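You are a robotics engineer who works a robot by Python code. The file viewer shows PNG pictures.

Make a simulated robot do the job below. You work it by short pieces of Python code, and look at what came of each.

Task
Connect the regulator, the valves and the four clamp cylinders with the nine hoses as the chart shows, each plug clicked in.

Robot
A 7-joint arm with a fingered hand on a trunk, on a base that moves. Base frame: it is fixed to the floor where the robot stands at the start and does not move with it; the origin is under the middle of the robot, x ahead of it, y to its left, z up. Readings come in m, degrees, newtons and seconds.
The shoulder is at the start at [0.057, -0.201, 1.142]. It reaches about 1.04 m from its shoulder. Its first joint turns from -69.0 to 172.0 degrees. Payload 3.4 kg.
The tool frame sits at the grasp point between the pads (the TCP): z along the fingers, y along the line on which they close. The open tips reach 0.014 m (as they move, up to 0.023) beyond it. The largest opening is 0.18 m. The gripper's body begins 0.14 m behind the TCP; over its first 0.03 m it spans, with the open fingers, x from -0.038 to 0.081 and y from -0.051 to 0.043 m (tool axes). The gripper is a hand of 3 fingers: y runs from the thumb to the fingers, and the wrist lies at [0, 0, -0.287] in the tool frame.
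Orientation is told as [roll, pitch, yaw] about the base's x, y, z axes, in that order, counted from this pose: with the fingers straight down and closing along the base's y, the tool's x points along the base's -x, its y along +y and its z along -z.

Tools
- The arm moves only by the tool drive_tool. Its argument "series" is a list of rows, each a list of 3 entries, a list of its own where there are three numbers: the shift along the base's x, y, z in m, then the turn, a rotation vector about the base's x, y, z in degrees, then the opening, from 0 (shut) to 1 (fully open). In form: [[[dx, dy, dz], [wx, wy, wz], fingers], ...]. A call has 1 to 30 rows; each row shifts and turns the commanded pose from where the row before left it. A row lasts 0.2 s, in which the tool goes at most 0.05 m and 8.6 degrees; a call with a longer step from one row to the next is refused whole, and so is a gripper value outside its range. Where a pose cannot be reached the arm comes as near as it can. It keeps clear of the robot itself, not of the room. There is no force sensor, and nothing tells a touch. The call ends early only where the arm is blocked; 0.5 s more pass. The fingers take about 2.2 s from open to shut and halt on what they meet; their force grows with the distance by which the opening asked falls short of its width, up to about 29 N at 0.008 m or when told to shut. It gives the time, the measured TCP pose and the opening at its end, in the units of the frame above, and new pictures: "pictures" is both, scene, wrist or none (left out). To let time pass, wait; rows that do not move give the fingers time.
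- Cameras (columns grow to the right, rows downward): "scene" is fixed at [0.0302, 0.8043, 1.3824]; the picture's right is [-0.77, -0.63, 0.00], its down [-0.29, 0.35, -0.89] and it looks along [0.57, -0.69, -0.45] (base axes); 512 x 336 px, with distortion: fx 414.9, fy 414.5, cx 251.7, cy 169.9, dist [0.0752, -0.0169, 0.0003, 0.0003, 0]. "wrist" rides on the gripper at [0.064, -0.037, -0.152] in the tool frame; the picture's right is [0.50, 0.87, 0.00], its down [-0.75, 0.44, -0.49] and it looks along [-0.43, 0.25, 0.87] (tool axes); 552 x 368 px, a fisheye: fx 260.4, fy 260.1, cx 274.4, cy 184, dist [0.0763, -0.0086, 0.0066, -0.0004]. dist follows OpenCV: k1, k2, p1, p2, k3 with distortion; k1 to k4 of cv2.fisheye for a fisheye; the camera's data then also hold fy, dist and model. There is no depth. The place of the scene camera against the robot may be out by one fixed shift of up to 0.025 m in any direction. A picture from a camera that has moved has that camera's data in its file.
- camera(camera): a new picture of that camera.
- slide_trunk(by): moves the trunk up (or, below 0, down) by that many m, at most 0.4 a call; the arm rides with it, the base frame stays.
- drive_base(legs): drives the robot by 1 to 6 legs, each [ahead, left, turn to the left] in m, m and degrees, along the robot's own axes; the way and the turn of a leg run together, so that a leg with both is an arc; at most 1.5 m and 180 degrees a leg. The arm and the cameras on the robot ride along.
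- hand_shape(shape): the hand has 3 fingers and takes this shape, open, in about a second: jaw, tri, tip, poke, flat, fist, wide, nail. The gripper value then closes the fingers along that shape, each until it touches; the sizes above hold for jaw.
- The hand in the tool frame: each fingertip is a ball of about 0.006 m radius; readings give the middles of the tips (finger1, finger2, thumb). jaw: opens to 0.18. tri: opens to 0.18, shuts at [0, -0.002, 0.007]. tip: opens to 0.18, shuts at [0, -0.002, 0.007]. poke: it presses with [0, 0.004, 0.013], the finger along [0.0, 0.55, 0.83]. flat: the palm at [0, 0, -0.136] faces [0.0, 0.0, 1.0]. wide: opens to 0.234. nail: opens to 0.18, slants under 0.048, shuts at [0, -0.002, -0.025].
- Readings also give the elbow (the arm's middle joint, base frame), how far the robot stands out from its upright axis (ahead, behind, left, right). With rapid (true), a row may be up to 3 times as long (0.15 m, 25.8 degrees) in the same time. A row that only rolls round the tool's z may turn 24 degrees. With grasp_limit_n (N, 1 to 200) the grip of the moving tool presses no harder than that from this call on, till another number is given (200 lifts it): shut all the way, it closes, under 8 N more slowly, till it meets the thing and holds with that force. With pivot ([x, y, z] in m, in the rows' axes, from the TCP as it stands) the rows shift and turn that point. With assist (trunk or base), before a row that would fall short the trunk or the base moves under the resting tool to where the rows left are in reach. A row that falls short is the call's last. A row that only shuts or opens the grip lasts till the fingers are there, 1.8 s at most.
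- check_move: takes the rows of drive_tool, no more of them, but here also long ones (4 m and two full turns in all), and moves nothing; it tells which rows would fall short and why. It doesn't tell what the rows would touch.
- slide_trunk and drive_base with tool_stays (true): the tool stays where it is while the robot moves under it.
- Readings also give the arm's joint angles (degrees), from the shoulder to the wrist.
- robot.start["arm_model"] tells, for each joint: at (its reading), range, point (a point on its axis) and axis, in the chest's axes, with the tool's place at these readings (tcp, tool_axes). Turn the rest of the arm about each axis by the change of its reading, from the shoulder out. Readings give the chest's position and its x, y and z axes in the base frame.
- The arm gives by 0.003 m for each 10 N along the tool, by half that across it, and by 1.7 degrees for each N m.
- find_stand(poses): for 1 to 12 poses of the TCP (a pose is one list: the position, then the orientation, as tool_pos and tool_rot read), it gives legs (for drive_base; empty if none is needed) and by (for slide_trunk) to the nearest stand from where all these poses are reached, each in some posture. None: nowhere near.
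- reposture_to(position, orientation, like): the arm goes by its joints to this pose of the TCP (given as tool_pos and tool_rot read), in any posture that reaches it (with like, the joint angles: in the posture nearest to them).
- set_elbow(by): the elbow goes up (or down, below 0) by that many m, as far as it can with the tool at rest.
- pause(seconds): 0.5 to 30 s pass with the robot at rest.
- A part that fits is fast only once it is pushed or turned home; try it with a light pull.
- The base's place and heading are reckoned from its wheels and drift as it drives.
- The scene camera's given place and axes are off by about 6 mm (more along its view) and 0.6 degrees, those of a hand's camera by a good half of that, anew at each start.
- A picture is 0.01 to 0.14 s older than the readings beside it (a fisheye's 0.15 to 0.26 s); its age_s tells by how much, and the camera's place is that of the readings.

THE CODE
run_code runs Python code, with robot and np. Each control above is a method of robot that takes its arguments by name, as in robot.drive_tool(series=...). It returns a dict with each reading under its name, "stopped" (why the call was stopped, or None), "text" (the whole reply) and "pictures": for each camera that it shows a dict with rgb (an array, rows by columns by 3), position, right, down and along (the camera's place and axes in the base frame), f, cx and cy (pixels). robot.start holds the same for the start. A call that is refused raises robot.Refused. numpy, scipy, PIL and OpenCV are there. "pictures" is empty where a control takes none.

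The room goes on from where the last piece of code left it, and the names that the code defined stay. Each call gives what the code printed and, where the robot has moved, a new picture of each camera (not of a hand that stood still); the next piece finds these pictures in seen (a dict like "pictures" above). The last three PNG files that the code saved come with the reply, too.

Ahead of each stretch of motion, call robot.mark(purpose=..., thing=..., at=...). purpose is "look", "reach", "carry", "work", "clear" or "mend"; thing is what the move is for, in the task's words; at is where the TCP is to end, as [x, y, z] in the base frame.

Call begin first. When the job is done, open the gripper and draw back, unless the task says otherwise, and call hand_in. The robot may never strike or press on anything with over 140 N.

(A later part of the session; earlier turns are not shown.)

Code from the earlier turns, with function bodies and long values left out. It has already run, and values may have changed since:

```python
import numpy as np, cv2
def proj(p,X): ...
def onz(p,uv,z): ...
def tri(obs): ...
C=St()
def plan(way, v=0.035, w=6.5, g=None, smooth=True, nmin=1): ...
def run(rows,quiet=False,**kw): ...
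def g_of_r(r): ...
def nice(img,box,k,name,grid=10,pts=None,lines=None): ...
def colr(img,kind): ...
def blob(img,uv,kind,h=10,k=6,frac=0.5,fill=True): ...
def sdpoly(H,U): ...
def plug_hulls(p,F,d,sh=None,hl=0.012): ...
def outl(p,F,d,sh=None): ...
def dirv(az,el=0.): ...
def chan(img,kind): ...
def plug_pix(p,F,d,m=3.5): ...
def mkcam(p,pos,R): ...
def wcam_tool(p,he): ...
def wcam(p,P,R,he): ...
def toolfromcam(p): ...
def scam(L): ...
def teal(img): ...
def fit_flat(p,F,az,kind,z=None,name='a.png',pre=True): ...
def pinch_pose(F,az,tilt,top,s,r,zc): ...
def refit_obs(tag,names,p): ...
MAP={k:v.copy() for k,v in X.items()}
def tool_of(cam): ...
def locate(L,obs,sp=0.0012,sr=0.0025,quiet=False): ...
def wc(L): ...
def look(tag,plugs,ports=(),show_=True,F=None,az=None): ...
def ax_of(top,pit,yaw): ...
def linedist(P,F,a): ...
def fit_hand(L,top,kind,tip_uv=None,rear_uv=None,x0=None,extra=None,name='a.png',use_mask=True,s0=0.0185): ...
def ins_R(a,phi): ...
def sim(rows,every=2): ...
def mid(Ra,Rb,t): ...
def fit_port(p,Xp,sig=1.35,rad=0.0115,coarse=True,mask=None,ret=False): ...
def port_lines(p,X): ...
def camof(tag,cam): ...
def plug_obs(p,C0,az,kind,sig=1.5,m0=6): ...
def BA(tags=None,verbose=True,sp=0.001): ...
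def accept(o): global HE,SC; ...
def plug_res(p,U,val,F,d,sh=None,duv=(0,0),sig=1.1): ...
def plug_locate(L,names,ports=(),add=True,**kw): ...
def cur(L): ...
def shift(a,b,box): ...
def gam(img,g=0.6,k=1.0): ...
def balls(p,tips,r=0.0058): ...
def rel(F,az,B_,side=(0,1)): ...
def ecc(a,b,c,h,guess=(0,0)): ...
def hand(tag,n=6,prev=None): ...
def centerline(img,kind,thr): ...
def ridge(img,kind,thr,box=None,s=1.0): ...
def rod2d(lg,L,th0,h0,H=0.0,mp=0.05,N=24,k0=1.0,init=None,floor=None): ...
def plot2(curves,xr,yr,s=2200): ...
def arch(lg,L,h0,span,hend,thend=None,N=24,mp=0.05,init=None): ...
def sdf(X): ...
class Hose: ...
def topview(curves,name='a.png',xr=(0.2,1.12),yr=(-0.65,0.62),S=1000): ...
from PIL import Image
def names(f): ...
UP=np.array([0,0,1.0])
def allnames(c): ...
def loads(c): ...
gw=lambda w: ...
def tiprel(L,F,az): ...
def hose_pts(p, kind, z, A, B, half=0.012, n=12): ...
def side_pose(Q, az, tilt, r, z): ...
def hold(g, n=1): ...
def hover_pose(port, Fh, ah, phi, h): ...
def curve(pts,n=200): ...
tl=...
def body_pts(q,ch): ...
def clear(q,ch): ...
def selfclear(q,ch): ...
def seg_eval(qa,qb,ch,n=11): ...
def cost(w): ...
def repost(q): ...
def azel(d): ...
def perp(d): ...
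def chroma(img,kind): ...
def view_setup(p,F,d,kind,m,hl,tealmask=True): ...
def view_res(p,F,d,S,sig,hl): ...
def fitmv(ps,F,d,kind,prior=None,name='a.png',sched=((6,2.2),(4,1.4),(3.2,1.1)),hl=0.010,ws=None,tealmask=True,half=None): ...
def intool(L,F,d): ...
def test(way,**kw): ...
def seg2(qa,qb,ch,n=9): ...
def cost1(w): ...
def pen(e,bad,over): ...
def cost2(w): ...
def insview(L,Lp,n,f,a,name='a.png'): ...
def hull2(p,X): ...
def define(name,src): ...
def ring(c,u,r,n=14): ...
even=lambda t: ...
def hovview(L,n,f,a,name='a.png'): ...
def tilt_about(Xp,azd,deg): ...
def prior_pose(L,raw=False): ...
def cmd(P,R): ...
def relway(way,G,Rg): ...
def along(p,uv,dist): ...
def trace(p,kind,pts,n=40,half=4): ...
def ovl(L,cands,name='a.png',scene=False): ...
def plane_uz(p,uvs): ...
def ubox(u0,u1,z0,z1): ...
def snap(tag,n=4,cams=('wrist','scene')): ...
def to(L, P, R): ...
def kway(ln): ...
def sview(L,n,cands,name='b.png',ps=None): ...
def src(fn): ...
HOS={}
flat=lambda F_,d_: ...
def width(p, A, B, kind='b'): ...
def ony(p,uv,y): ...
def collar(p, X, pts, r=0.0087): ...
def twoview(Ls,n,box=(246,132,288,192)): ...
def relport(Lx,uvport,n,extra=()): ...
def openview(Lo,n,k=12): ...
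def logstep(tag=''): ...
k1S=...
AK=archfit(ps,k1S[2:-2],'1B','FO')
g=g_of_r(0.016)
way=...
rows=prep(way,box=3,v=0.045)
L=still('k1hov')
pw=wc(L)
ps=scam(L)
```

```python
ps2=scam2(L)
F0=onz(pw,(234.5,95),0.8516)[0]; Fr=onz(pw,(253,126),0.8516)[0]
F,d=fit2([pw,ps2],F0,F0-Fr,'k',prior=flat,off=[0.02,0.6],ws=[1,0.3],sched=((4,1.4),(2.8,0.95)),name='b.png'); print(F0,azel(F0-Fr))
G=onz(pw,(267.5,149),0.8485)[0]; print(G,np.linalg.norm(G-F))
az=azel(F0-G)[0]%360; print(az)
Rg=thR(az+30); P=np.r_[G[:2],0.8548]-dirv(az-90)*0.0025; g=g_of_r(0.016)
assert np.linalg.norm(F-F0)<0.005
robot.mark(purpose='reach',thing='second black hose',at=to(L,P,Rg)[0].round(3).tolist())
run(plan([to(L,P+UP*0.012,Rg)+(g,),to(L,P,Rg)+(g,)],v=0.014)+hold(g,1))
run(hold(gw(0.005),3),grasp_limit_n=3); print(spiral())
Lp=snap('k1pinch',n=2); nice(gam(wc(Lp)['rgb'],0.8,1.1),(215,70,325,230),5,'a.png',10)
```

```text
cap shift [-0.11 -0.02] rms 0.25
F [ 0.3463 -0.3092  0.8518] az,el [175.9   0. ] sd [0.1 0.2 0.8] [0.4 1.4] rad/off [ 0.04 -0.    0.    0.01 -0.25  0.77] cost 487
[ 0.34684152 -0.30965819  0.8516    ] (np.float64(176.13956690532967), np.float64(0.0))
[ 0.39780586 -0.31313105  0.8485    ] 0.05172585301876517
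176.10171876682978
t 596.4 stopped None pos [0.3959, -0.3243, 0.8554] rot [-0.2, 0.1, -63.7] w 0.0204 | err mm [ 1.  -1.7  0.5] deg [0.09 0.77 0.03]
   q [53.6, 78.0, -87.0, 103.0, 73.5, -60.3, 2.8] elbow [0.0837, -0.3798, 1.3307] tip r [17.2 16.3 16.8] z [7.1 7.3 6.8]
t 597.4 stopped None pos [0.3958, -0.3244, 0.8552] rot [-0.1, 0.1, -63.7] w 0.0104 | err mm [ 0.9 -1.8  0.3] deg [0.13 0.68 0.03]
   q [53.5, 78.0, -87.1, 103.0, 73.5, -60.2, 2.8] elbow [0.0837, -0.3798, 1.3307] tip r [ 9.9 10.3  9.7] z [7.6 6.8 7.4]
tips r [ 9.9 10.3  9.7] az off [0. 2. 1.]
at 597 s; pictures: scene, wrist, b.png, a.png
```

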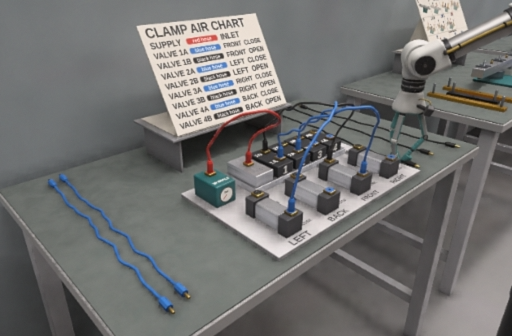

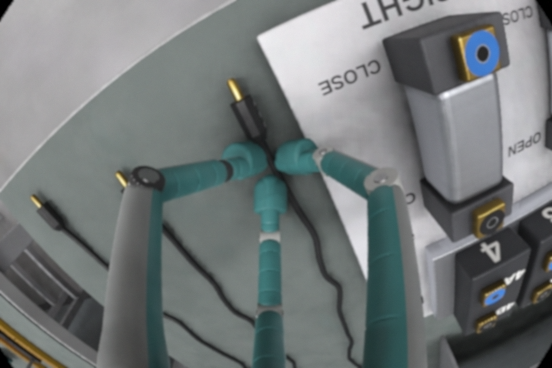

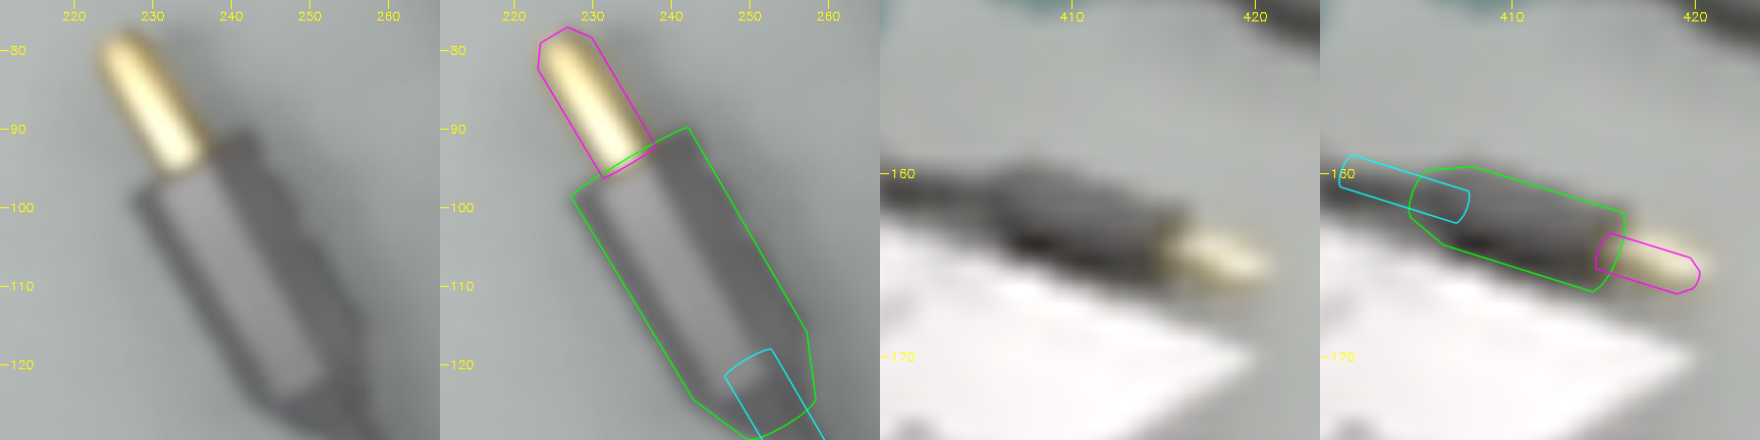

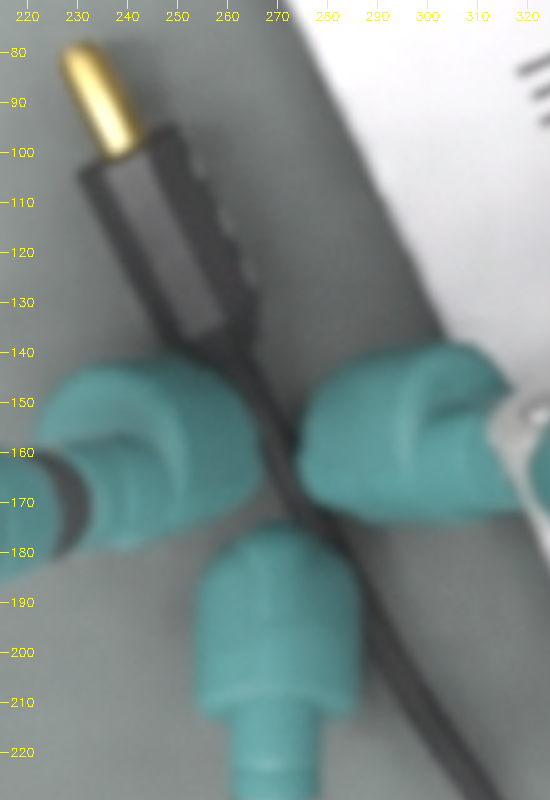

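```python
define('drag3','''
def drag3(F,G,over=0.11,lat=0.0,R1=None,down=0.024):
    dist=F@BX-UE+over; ge=G@BX-UE; fw=-BX; P0,R0_=C.cp.copy(),C.cR.copy(); g=C.g; R1=R0_ if R1 is None else R1
    at=lambda s:P0+fw*s+BY*lat*min(s/ge,1)
    way=[(at(0.012)+UP*0.005,R0_,g),(at(ge)+UP*0.005,R1,g),(at(ge+0.035)+UP*0.0,R1,g),(at(dist-0.008)-UP*down,R1,g)]
    return plan(way,v=0.022)
def settle(tag,n=4):
    for k in range(3):
        W=[cv2.GaussianBlur(robot.camera(camera='wrist')['pictures']['wrist']['rgb'].astype(np.float32),(0,0),1.0) for i in range(4)]; W=[w/w.mean() for w in W]
        d=max(np.abs(W[i]-W[0])[90:300,180:400].max() for i in (1,2,3))
        if d<0.14: break
        robot.pause(seconds=2.0)
    print('settle',k,round(float(d),2)); return still(tag,n=n)
''')
rows=drag3(F,G,over=0.113,lat=-0.012); k,t=ok(rows); print(k,t[:100]); print(np.array(pathclear(rows,allh())).T)
if k:
    robot.mark(purpose='carry',thing='second black hose, plug over the table edge',at=(C.cp+np.sum([r[0] for r in rows],0)).round(3).tolist())
    run(rows); run(hold(g_of_r(0.024),1),grasp_limit_n=14); L=settle('k1edge'); pw=wc(L); ps2=scam2(L)
```

```text
True every row is in reach
fingertips at the last pose, as now bent (base frame): [[0.226, -0.303, 0.822]
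[[187 187 188 191 196 203 211 219 228 235 239]
 [ -2   1   3   3   3   3   3   4  14  15  15]]
t 599.9 stopped None pos [0.225, -0.3128, 0.8302] rot [0.0, 0.1, -63.7] w 0.0088 | err mm [-1.9 -0.4 -0.7] deg [0.18 0.59 0.03]
   q [40.0, 94.1, -95.4, 122.0, 55.2, -43.7, 16.7] elbow [-0.0089, -0.3964, 1.3907] tip r [9.7 8.5 6.7] z [6.7 6.3 5.9]
t 601.0 stopped None pos [0.2251, -0.3128, 0.8302] rot [0.0, 0.1, -63.6] w 0.0366 | err mm [-1.8 -0.4 -0.7] deg [0.17 0.59 0.13]
   q [40.0, 94.0, -95.3, 122.0, 55.3, -43.8, 16.6] elbow [-0.0089, -0.3964, 1.3907] tip r [24.7 24.3 23.9] z [6.5 6.2 6.9]
settle 1 0.02
cap shift [-1.53 -0.63] rms 0.25
at 604 s; pictures: scene, wrist
```

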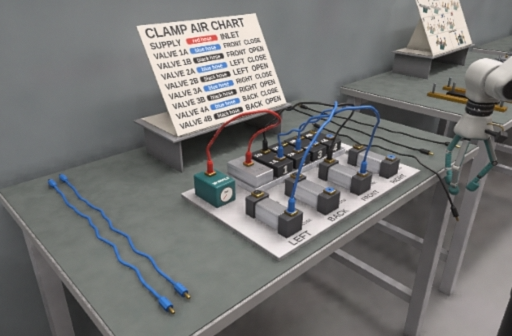

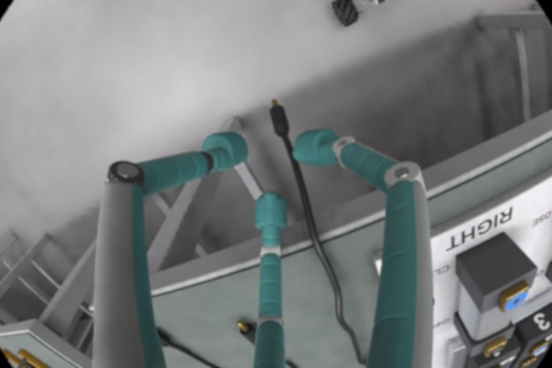

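```python
a_=nice(gam(pw['rgb'],0.65,1.2),(250,90,320,170),9,None,10); b_=nice(gam(ps2['rgb'],0.65,1.2),(415,155,470,227),10,None,10)
Image.fromarray(np.hstack([a_,b_])).save('b.png')
F0,e=tri([(pw,(277,108)),(ps2,(456.5,217))]); Rr,e2=tri([(pw,(283.5,136)),(ps2,(452,206))]); print(F0,e,Rr,e2,np.linalg.norm(F0-Rr),azel(F0-Rr))
F,d=fit2([pw,ps2],F0,F0-Rr,'k',off=[0.02,0.5],ws=[1,0.5],sched=((5,2.0),(4,1.4),(2.8,0.95)))
```

```text
[ 0.20744449 -0.28992962  0.74008723] [array([-1.2, -1.7]), array([-0.7, -0.3])] [ 0.22610804 -0.29610284  0.76515715] [array([-1.5, -2.4]), array([-0.9, -0.5])] 0.03185809218068188 (np.float64(161.69767848843696), np.float64(-51.89905443093285))
F [ 0.2102 -0.2912  0.7427] az,el [165.4 -54.4] sd [0.4 0.2 1.8] [0.4 1.1] rad/off [-0.03  0.    0.   -0.03  0.41  0.22] cost 56
at 604 s; pictures: b.png, a.png
```

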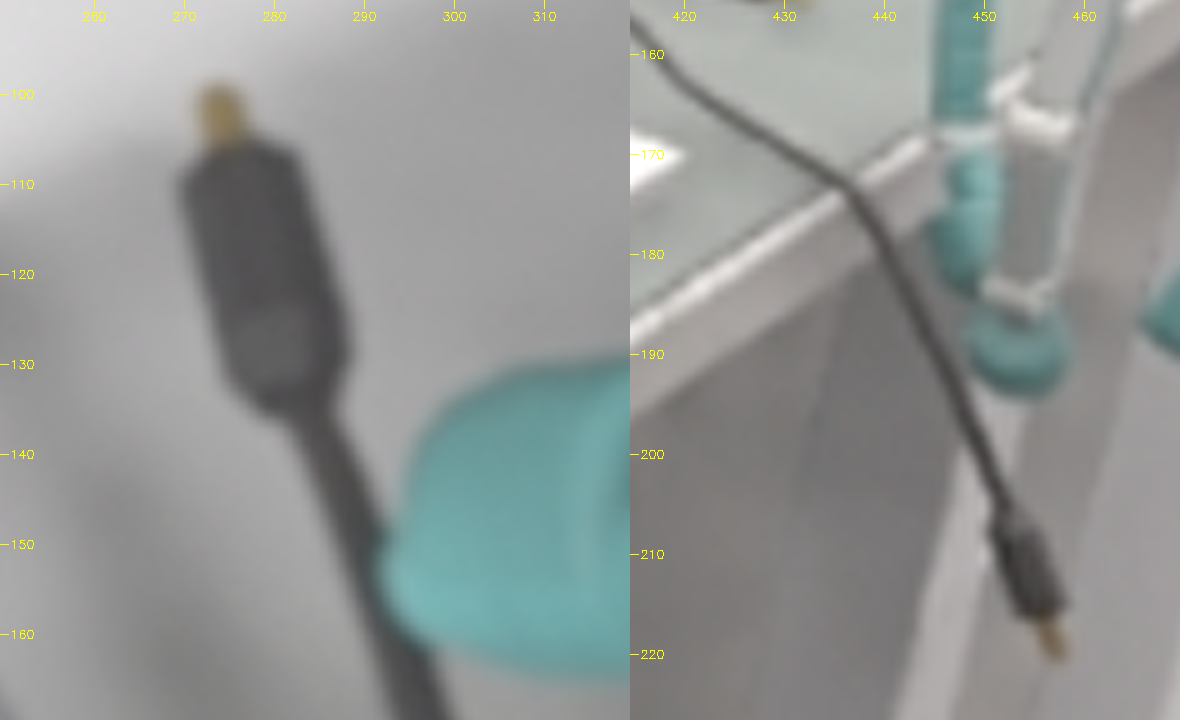

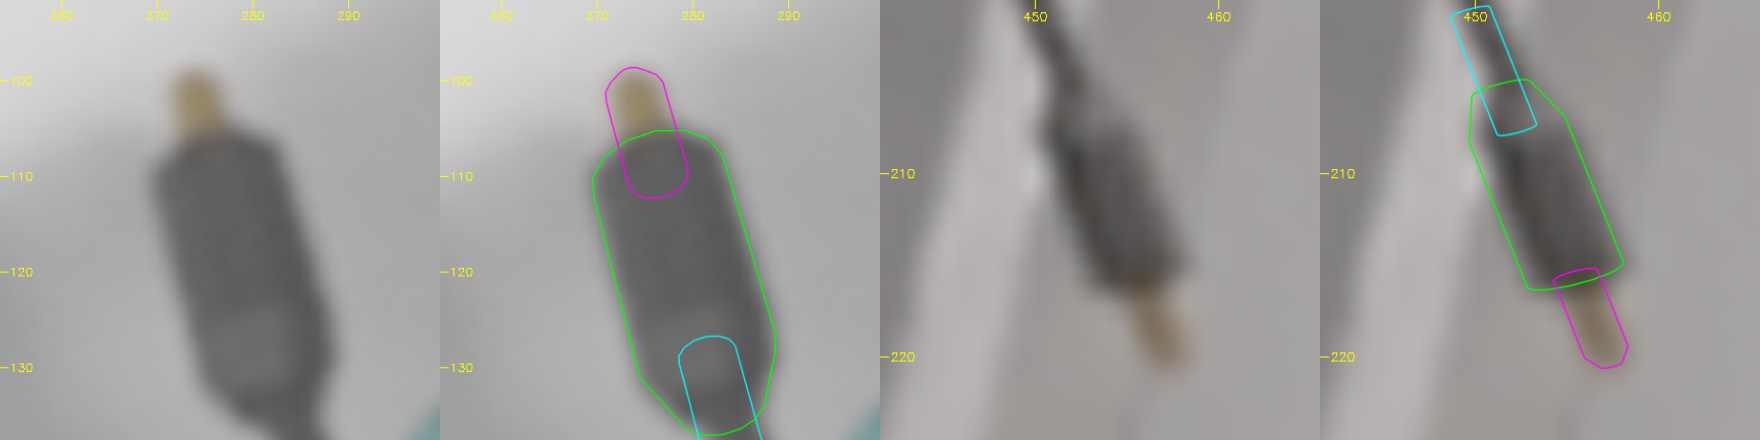

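```python
kS3=[(415,156),(420,163),(436,173),(441,182),(447,194),(452,205)]
M=match3(pw,[(286,140),(293,157),(303,190),(313,232),(328,268)],ps2,kS3); print(M.round(3))
HOS['B']=np.vstack([F-d*0.03,M[:,:3]])
for el in (-74,-76,-78): 
    Rg=frame_top(dirv(166,el),dirv(167)); print(el,round(1e3*fclear(encl_pose(F,d,Rg,0.0155),Rg,0.021)))
Rg=frame_top(dirv(166,-76),dirv(167))
L2,F2,d2=reach(L,F,d,Rg,allh(),'k',via=[(np.array([0.215,-0.298,0.815]),frame_top(dirv(166,-83),dirv(180)))],s=0.0155,what="second black hose's plug")
```

```text
[[ 0.229 -0.295  0.776  0.046]
 [ 0.24  -0.296  0.791  0.055]
 [ 0.258 -0.3    0.814  0.044]
 [ 0.28  -0.307  0.837  0.021]
 [ 0.31  -0.311  0.848  0.076]]
-74 -2
-76 1
-78 3
9 True every row is in reach
fingertips at the last pose, as now bent (base frame): [[0.234, -0.282, 0.751] hose/table clear [ 9 -2] [11  0]
[[14 15 16 18 19 15  9 10  9 11]
 [ 4  4  5 11 16 17 11 -2 -1  0]]
at 604 s; pictures: scene, wrist
```

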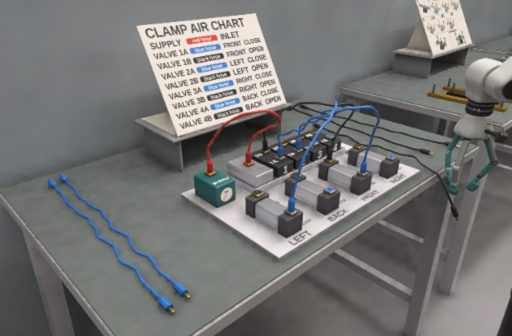

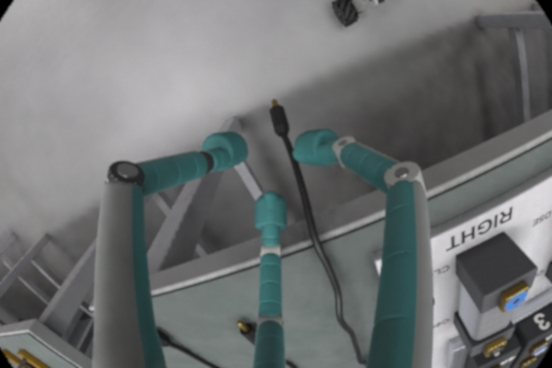

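```python
Rg=frame_top(dirv(168,-81),dirv(171)); print(round(1e3*fclear(encl_pose(F,d,Rg,0.0155),Rg,0.021)))
L2,F2,d2=reach(L,F,d,Rg,allh(),'k',via=[(np.array([0.212,-0.297,0.815]),frame_top(dirv(166,-85),dirv(182)))],s=0.0155,r=0.0205,what="second black hose's plug")
```

```text
11
8 True every row is in reach
fingertips at the last pose, as now bent (base frame): [[0.233, -0.281, 0.752] hose/table clear [8 4] [10 10]
t 605.9 stopped None pos [0.2191, -0.2989, 0.7603] rot [-8.8, 0.6, -99.0] w 0.0283 | err mm [-1.7 -0.4 -2.5] deg [0.59 0.19 0.01]
   q [38.1, 82.5, -94.1, 110.3, 65.0, -48.2, 45.9] elbow [0.0387, -0.3855, 1.3287] tip r [20.6 20.6 20.8] z [7.  6.8 8.6]
cap shift [-1.21 -0.84] rms 0.24
F [ 0.2106 -0.2904  0.7405] az,el [165.2 -56.4] sd [0.1 0.6 1.4] [0.5 0.8] rad/off [ 0.01  0.   -0.   -0.01  0.45 -0.03] cost 92
in tool: s 16.5 off [0.7 0.3] alpha 24.8 dir -84
at 606 s; pictures: scene, wrist, a.png
```

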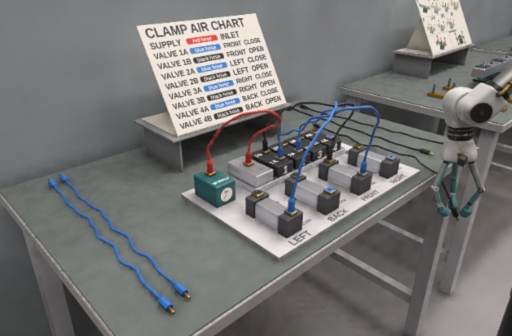

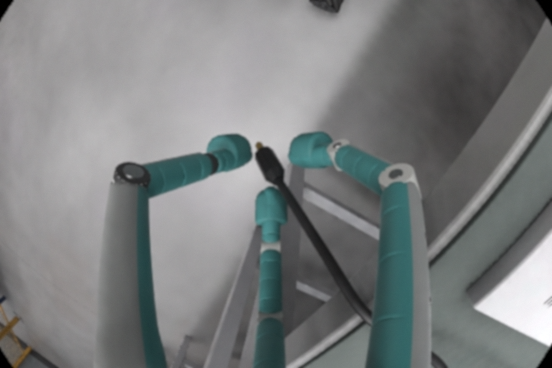

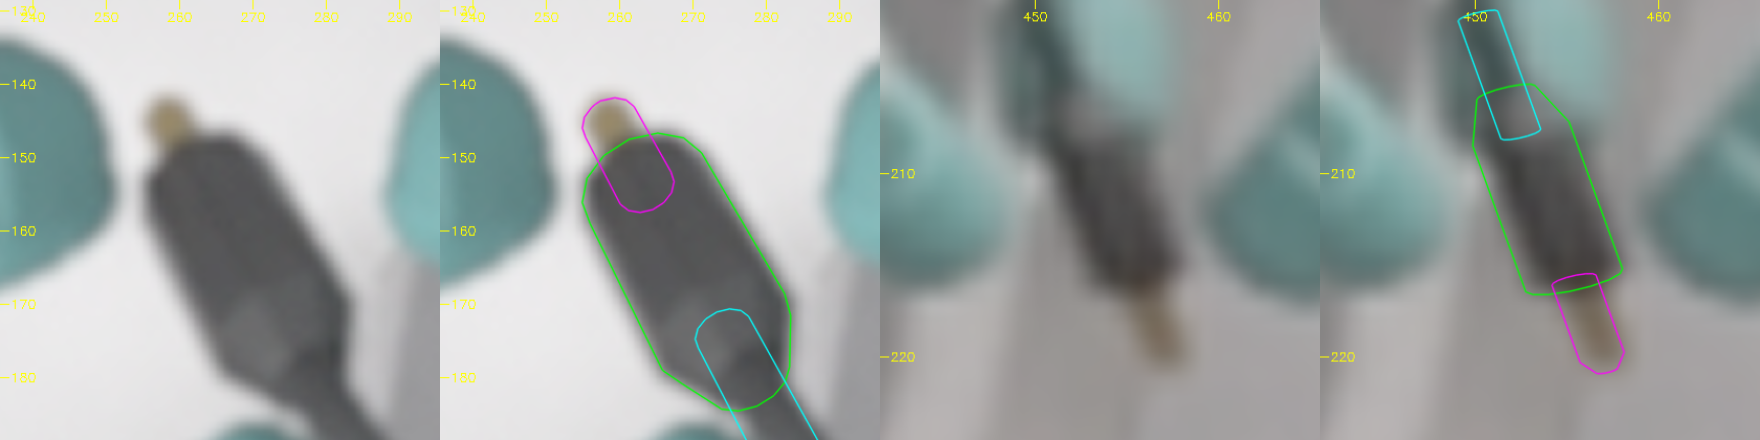

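```python
L3=light(pit=22)
```

```text
t 607.2 stopped None pos [0.2188, -0.2989, 0.7603] rot [-8.8, 0.6, -99.0] w 0.0146 | err mm [-2.  -0.4 -2.5] deg [0.59 0.19 0.01]
   q [38.1, 82.5, -94.1, 110.4, 64.9, -48.2, 45.9] elbow [0.0387, -0.3855, 1.3287] tip r [13.2 13.9 10.4] z [7.1 6.3 6.6]
tips r [13.2 13.9 10.4] az off [-2. -3.  1.]
at 607 s; pictures: scene, wrist, a.png
```

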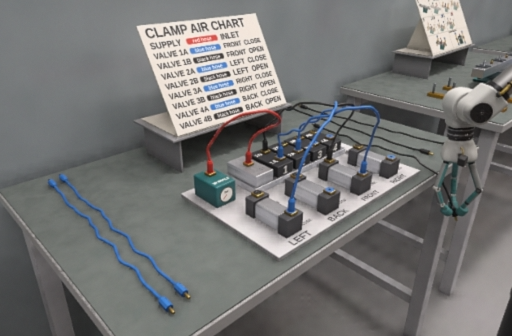

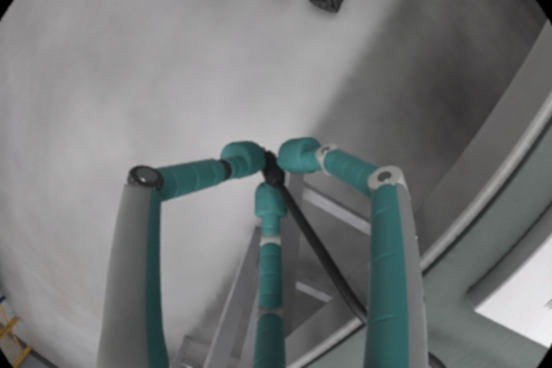

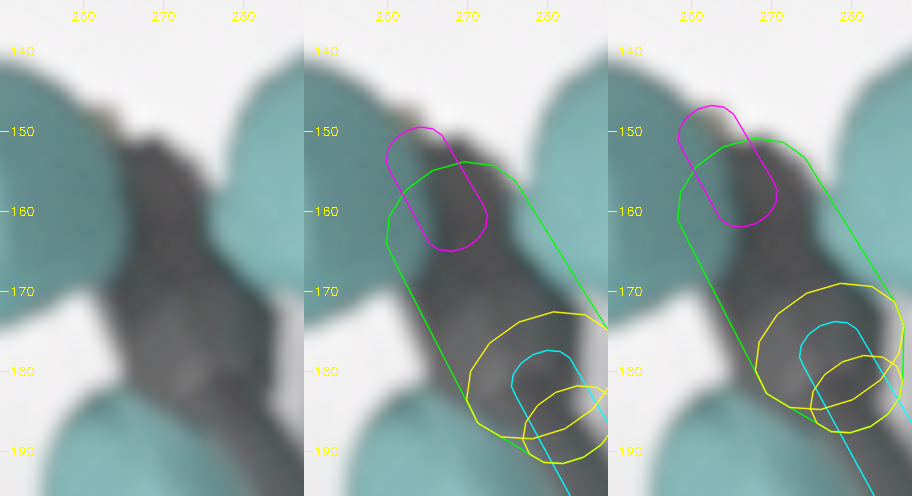

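```python
run(hold(0,2),grasp_limit_n=14); print(spiral())
L4=snap('firm',n=4); ovl2(L4,[fa2(L4,14,17,0)],k=12,g=0.55,box=(252,138,292,192))
f,a=fa2(L4,14,16,0); HOS.pop('B',None)
W1=[([0.205,-0.305,0.87],thR(174,170,7)),([0.33,-0.335,1.10],thR(188)),([0.50,-0.365,1.35],tl(insR(a,205),-35,15))]
W2=[([0.37,-0.39,1.355],tl(insR(a,270),-45,24)),([0.28,-0.36,1.29],tl(insR(a,320),-45,20)),([0.31,-0.27,1.18],insR(a,350)),([0.355,-0.17,1.15],insR(a,360))]
W3=[([0.41,-0.135,1.125],insR(a,364)),([0.50,-0.135,1.08],insR(a,367)),([0.61,-0.115,1.02],insR(a,369)),hov('2B',f,a,370)]
way=[cmd(np.array(P,float),R)+(0,) for P,R in W1+W2+W3]; rows=prep(way,box=4,v=0.045); testrows(rows,4)
```

```text
t 608.0 stopped None pos [0.2188, -0.2988, 0.7603] rot [-8.8, 0.6, -99.0] w 0.0132 | err mm [-2.  -0.3 -2.5] deg [0.59 0.19 0.01]
   q [38.1, 82.5, -94.1, 110.4, 64.9, -48.2, 45.9] elbow [0.0387, -0.3855, 1.3287] tip r [ 9.9 13.8  8.8] z [6.  6.1 5.6]
tips r [ 9.9 13.8  8.8] az off [ 1. -2.  1.]
48 every row is in reach
fingertips at the last pose, as now bent (base frame): [[0.643, -0.096, 0.966], [0.638, -0.076, 0.966], [0.655, -0.084, 0.962]]
hose  [232 232 232 231 230 229 228 229 237 250 264 282 303 324 342 362 383 400 412 419 424 429 436 443 446 445 442 431 419 408 395 376 353 325 294 260 223 186 151 127 106  86
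  67  49  36  33  34  38  40]
solid [ 14  15  20  33  43  61  83 114 152 180 209 242 275 310 344 379 411 418 427 439 453 460 463 465 466 463 458 448 437 426 413 395 371 343 312 283 259 241 227 213 197 177
 152 128 105  83  66  55  52]
body  [208 209 211 217 223 230 238 246 259 277 297 318 341 364 389 413 437 457 475 489 501 505 509 512 514 513 508 501 490 479 465 446 422 392 359 323 286 250 217 188 163 145
 137 134 129 126 119 111 108]
4 [ 0.22 -0.31  0.85] [ 42.  93. -90. 122.  68. -54.  42.] e 0.0 0.0 dq 4 clear 0.014
8 [ 0.28 -0.33  1.01] [ 53. 101. -74. 128.  84. -72.  25.] e 0.1 0.0 dq 5 clear 0.134
12 [ 0.37 -0.35  1.16] [ 64.  97. -58. 121.  92. -88.  12.] e 0.0 0.0 dq 4 clear 0.262
16 [ 0.47 -0.37  1.31] [ 75.  87. -47. 110.  88. -96.  -3.] e 0.1 0.0 dq 5 clear 0.396
20 [ 0.45 -0.38  1.35] [  79.   87.  -44.  107.   92. -101.  -33.] e 0.0 0.0 dq 9 clear 0.439
24 [ 0.39 -0.39  1.35] [  80.   93.  -43.  110.   97. -107.  -66.] e 0.0 0.0 dq 8 clear 0.451
28 [ 0.32 -0.38  1.32] [  79.   98.  -46.  116.  103. -111.  -96.] e 0.0 0.0 dq 7 clear 0.422
32 [ 0.29 -0.34  1.26] [  76.   99.  -51.  123.  106. -112. -120.] e 0.0 0.0 dq 5 clear 0.357
36 [ 0.32 -0.24  1.17] [  70.   82.  -57.  122.  106. -113. -130.] e 0.0 0.0 dq 5 clear 0.243
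40 [ 0.44 -0.15  1.11] [  70.   58.  -64.  109.   94. -114. -134.] e 0.1 0.0 dq 7 clear 0.179
44 [ 0.59 -0.12  1.03] [  73.   34.  -72.   68.   80. -107. -157.] e 0.2 0.0 dq 12 clear 0.088
47 [ 0.65 -0.09  0.98] [  79.   15.  -92.   33.   90.  -95. -172.] e 336.6 0.1 dq 15 clear 0.039
48 [ 0.65 -0.08  0.97] [  79.   15.  -92.   33.   90.  -94. -172.] e 2028.4 0.4 dq 1 clear 0.035
at 608 s; pictures: scene, wrist, a.png
```

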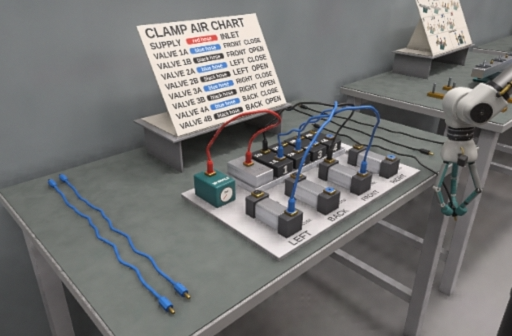

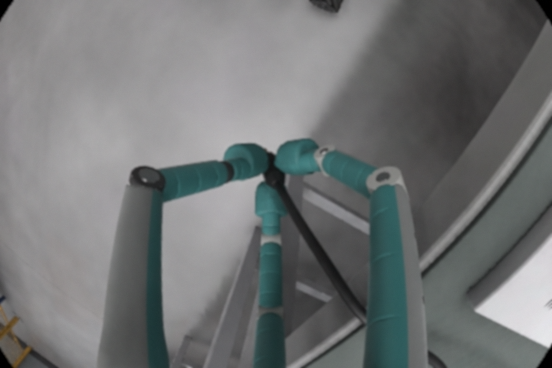

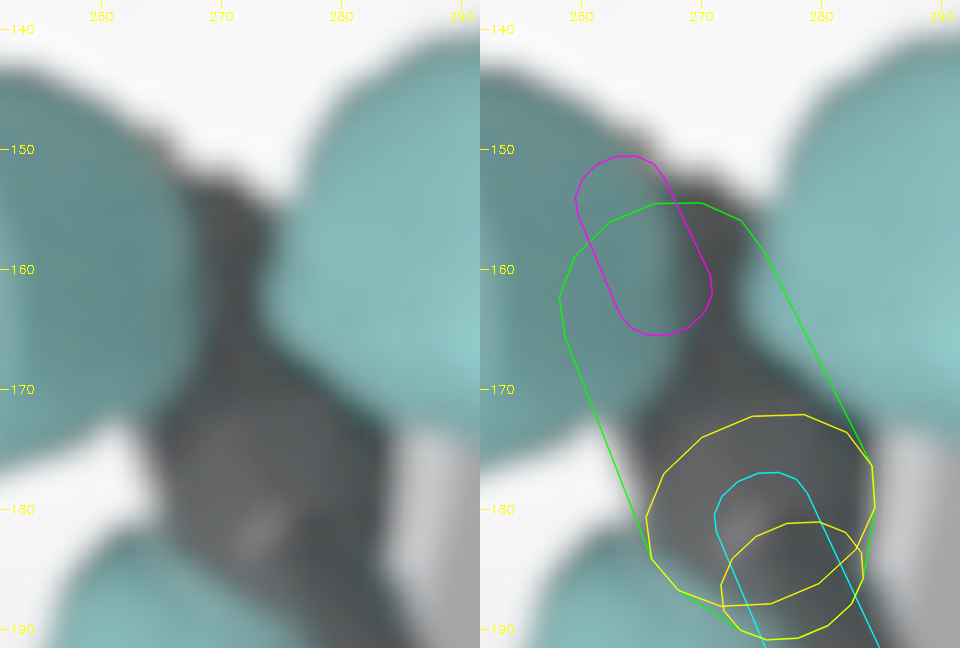

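```python
f,a=edgefit(L4,edges=[(266.5,151.5),(271,152),(274.5,155.5),(284,176),(283.5,182),(263.3,175),(265,181)],end=(277,184),tip=(262.8,147.3),x0=(16,17,0))
W1=[([0.205,-0.305,0.87],thR(174,170,7)),([0.33,-0.335,1.10],thR(188)),([0.50,-0.365,1.35],tl(insR(a,205),-35,17))]
W2=[([0.37,-0.39,1.355],tl(insR(a,270),-45,25)),([0.28,-0.36,1.29],tl(insR(a,320),-45,22)),([0.31,-0.27,1.18],tl(insR(a,346),0,4)),([0.355,-0.17,1.15],tl(insR(a,356),0,4)),([0.41,-0.135,1.125],tl(insR(a,358),0,4)),([0.48,-0.135,1.085],tl(insR(a,358),0,3))]
way=[cmd(np.array(P,float),R)+(0,) for P,R in W1+W2+[([0.61,-0.115,1.02],insR(a,358)),hov('2B',f,a,358),hov('2B',f,a,358,-0.023)]]; print(robot.check_move(series=longrows(way))['text'][:200])
if carry([W1,W2],"second black hose to port 2B",box=4,v=0.045,w=8.5):
    L=snap('pre2B',n=2); aloc(L); print(spiral()); ovl2(L,[(f,a)],name='b.png',k=12,g=0.55,box=(252,138,292,192))
```

```text
s 16.4 pitch 17.5 yaw 2.9 off [0.4 0.3] f [-0.7 -2.5 21.9] res [ 0.6  0.4  0.4  0.   0.1  0.4  0.  -1.1  0.2  0.6  0.   0.5 -0.2  0.3 -0.5  0.1]
would fall short: row 11, 12 (row 11: joint 7 at its end (1 is at the shoulder); short by 0.005 m and 0.0 degrees; the last pose is in reach with the trunk moved by -0.1 m; with assist the robot looks
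t 612.6 stopped None pos [0.4996, -0.3723, 1.3462] rot [26.3, -17.2, -67.8] w 0.013 | err mm [ 0.  -2.  -2.6] deg [ 0.1   0.36 -0.43]
   q [75.1, 86.7, -45.1, 111.5, 83.2, -91.9, -4.0] elbow [0.0391, -0.3957, 1.4061] tip r [11.1 13.7  7.2] z [6.9 5.2 5.5]
20 tips r [11.1 13.7  7.2] az off [-17. -12.   2.]
t 618.8 stopped None pos [0.4788, -0.142, 1.0828] rot [14.4, -2.9, 87.3] w 0.0 | err mm [-0.4 -1.7 -1. ] deg [-0.2  -0.14 -0.02]
   q [72.0, 56.9, -68.2, 101.5, 94.0, -106.4, -133.0] elbow [0.2183, -0.3163, 1.3305] tip r [5.5 5.  2.7] z [7.6 8.  6. ]
28 tips r [5.5 5.  2.7] az off [  8. -31.   4.]
located [ 0.4794 -0.1331  1.0843] vs prior [-1.1  2.2  1.3] {'BC': 0.6, 'RC': 0.4, 'RO': 0.7, '2B': 0.4, '3A': 1.0, '3B': 0.7}
tips r [5.5 5.  2.7] az off [  8. -31.   4.]
at 619 s; pictures: scene, wrist, b.png
```

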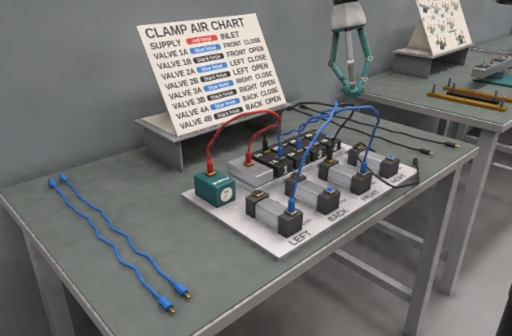

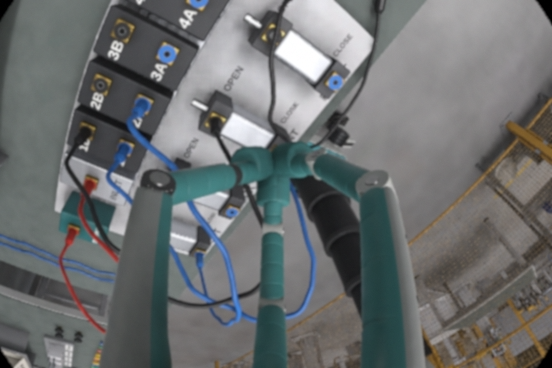

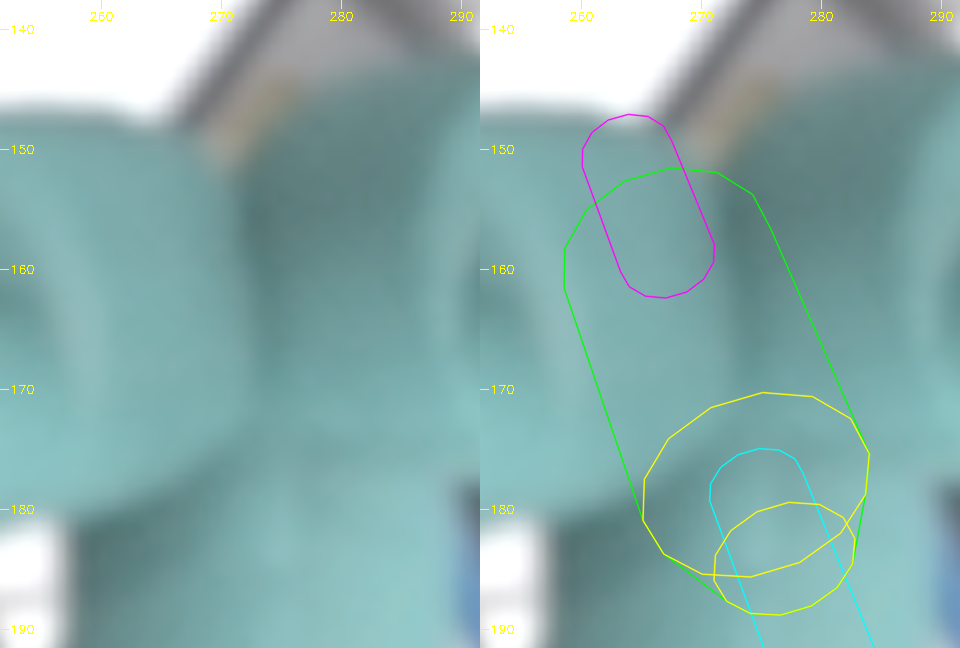

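```python
L=still('drop',n=6); aloc(L); pw=wc(L); ps=scam(L)
nice(gam(ps['rgb'],0.65,1.15),(300,110,470,225),10,'a.png',10)
nice(gam(pw['rgb'],0.65,1.15),(220,0,420,180),7,'b.png',10)
```

```text
located [ 0.4794 -0.1331  1.0843] vs prior [-1.1  2.2  1.3] {'BC': 0.6, 'RC': 0.4, 'RO': 0.6, '2B': 0.4, '3A': 1.0, '3B': 0.7}
at 619 s; pictures: a.png, b.png
```

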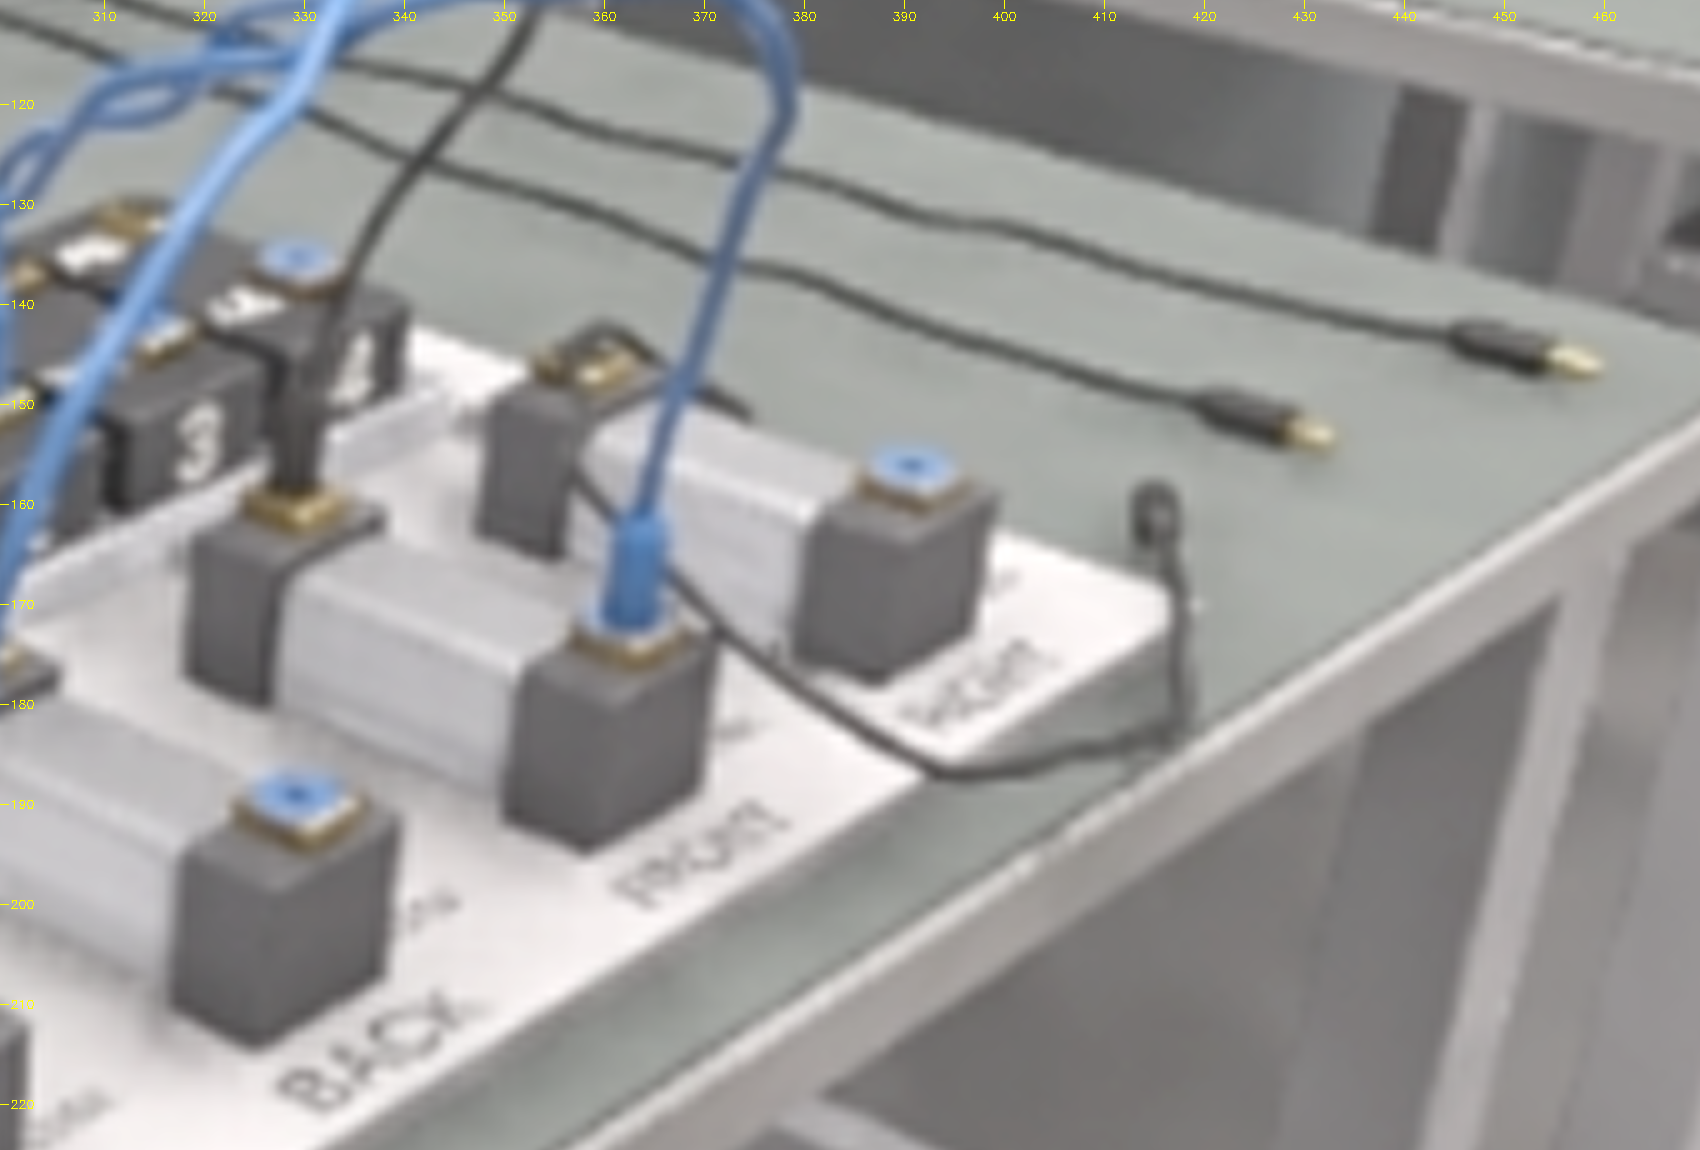

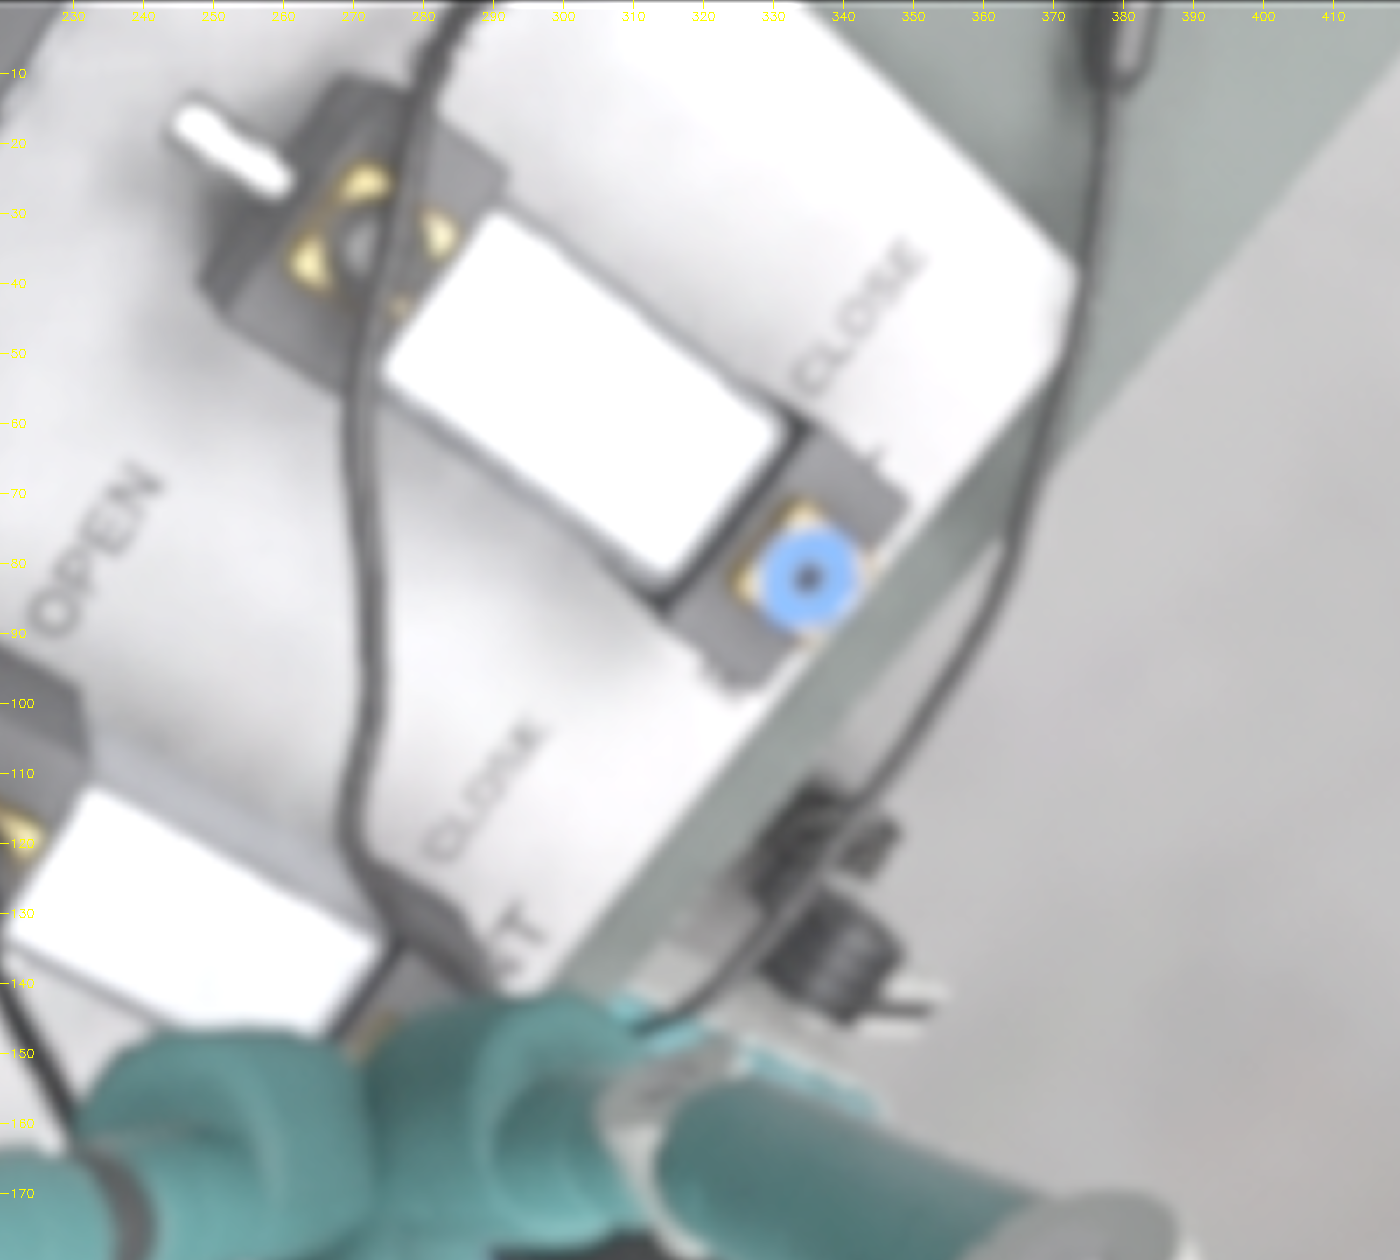

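```python
sK=[(374,151),(366,146),(360,142),(357,146),(357,157),(366,166),(380,179),(393,187),(402,186.5),(412,184),(418,182),(417.7,172),(416,164)]
wK=[(284,3),(277,22),(272,50),(271,70),(273,95),(270,120),(277,134),(312,146),(325,137),(340,117),(355,97),(364,78),(372,50),(377,25),(378,12)]
M=match3(pw,wK,ps,sK); print(np.c_[np.array(wK),M].round(3))
print('rear A',tri([(pw,(379,11)),(ps,(415.5,163))]), onz(ps,(415,160),0.8516)[0], onz(pw,(380,0),0.8516)[0])
```

```text
[[284.      3.      0.482  -0.245   0.897   0.015]
 [277.     22.      0.481  -0.221   0.907   0.007]
 [272.     50.      0.463  -0.188   0.877   0.048]
 [271.     70.      0.462  -0.169   0.914   0.024]
 [273.     95.      0.441  -0.139   0.901   0.024]
 [270.    120.      0.434  -0.111   0.918   0.078]
 [277.    134.      0.433  -0.112   0.957   0.061]
 [312.    146.      0.338  -0.088   0.885   0.058]
 [325.    137.      0.32   -0.107   0.874   0.089]
 [340.    117.      0.311  -0.145   0.864   0.07 ]
 [355.     97.      0.303  -0.185   0.857   0.028]
 [364.     78.      0.307  -0.218   0.854   0.067]
 [372.     50.      0.324  -0.261   0.857   0.027]
 [377.     25.      0.341  -0.296   0.858   0.151]
 [378.     12.      0.346  -0.314   0.848   0.143]]
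rear A (array([ 0.3473517 , -0.31539641,  0.85100827]), [array([-0.6, -0.1]), array([ 0.3, -0.1])]) [ 0.35556921 -0.33132588  0.8516    ] [ 0.3550097  -0.32977301  0.8516    ]
at 619 s; pictures: none, as the robot has not moved
```

```python
HOS['B']=np.array([[0.347,-0.315,0.851],[0.324,-0.261,0.857],[0.307,-0.218,0.854],[0.303,-0.185,0.857],[0.311,-0.145,0.864],[0.32,-0.107,0.874],[0.338,-0.088,0.885],[0.39,-0.095,0.90],[0.434,-0.111,0.918],[0.462,-0.169,0.914],[0.481,-0.221,0.907],[0.482,-0.245,0.897]])
g=g_of_r(0.016)
way=[cmd(np.array(P),R)+(g,) for P,R in [([0.43,-0.21,1.05],thR(310,0,-5)),([0.36,-0.255,0.98],thR(245)),([0.328,-0.268,0.91],thR(205))]]
rows=prep(way,box=3,v=0.035)
robot.mark(purpose='mend',thing='dropped black hose',at=way[-1][0].round(3).tolist())
run(rows); L=still('k1rec'); aloc(L,skip=('RO',)); pw=wc(L); ps=scam(L)
nice(gam(pw['rgb'],0.7,1.15),(130,60,430,300),5,'a.png',20); nice(gam(ps['rgb'],0.65,1.15),(340,125,450,205),14,'b.png',10)
```

```text
22 every row is in reach
fingertips at the last pose, as now bent (base frame): [[0.326, -0.269, 0.9], [0.331, -0.276, 0.9], [0.323, -0.276, 0.901]]
hose  [ 83  84  88  94 101 105 111 117 121 116 113 109 108 107 107 109 102  88  73  58  47  40  37]
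solid [172 171 168 161 153 147 141 135 128 121 112 103  95  88  81  73  64  55  47  41  37  34  33]
body  [150 150 152 155 159 164 170 175 180 184 187 188 189 189 189 188 187 184 181 179 168 161 158]
t 623.6 stopped None pos [0.3259, -0.274, 0.9081] rot [-0.3, 0.1, -65.1] w 0.019 | err mm [-1.5 -0.4 -0.7] deg [-0.04  0.31 -0.19]
   q [44.4, 88.4, -77.7, 123.4, 69.0, -63.9, 14.8] elbow [0.0249, -0.393, 1.369] tip r [16.5 16.1 16.4] z [7.  7.4 6.7]
located [ 0.3277 -0.2681  0.9098] vs prior [1.  0.8 0.9] {'RC': 0.1}
at 624 s; pictures: scene, wrist, a.png, b.png
```

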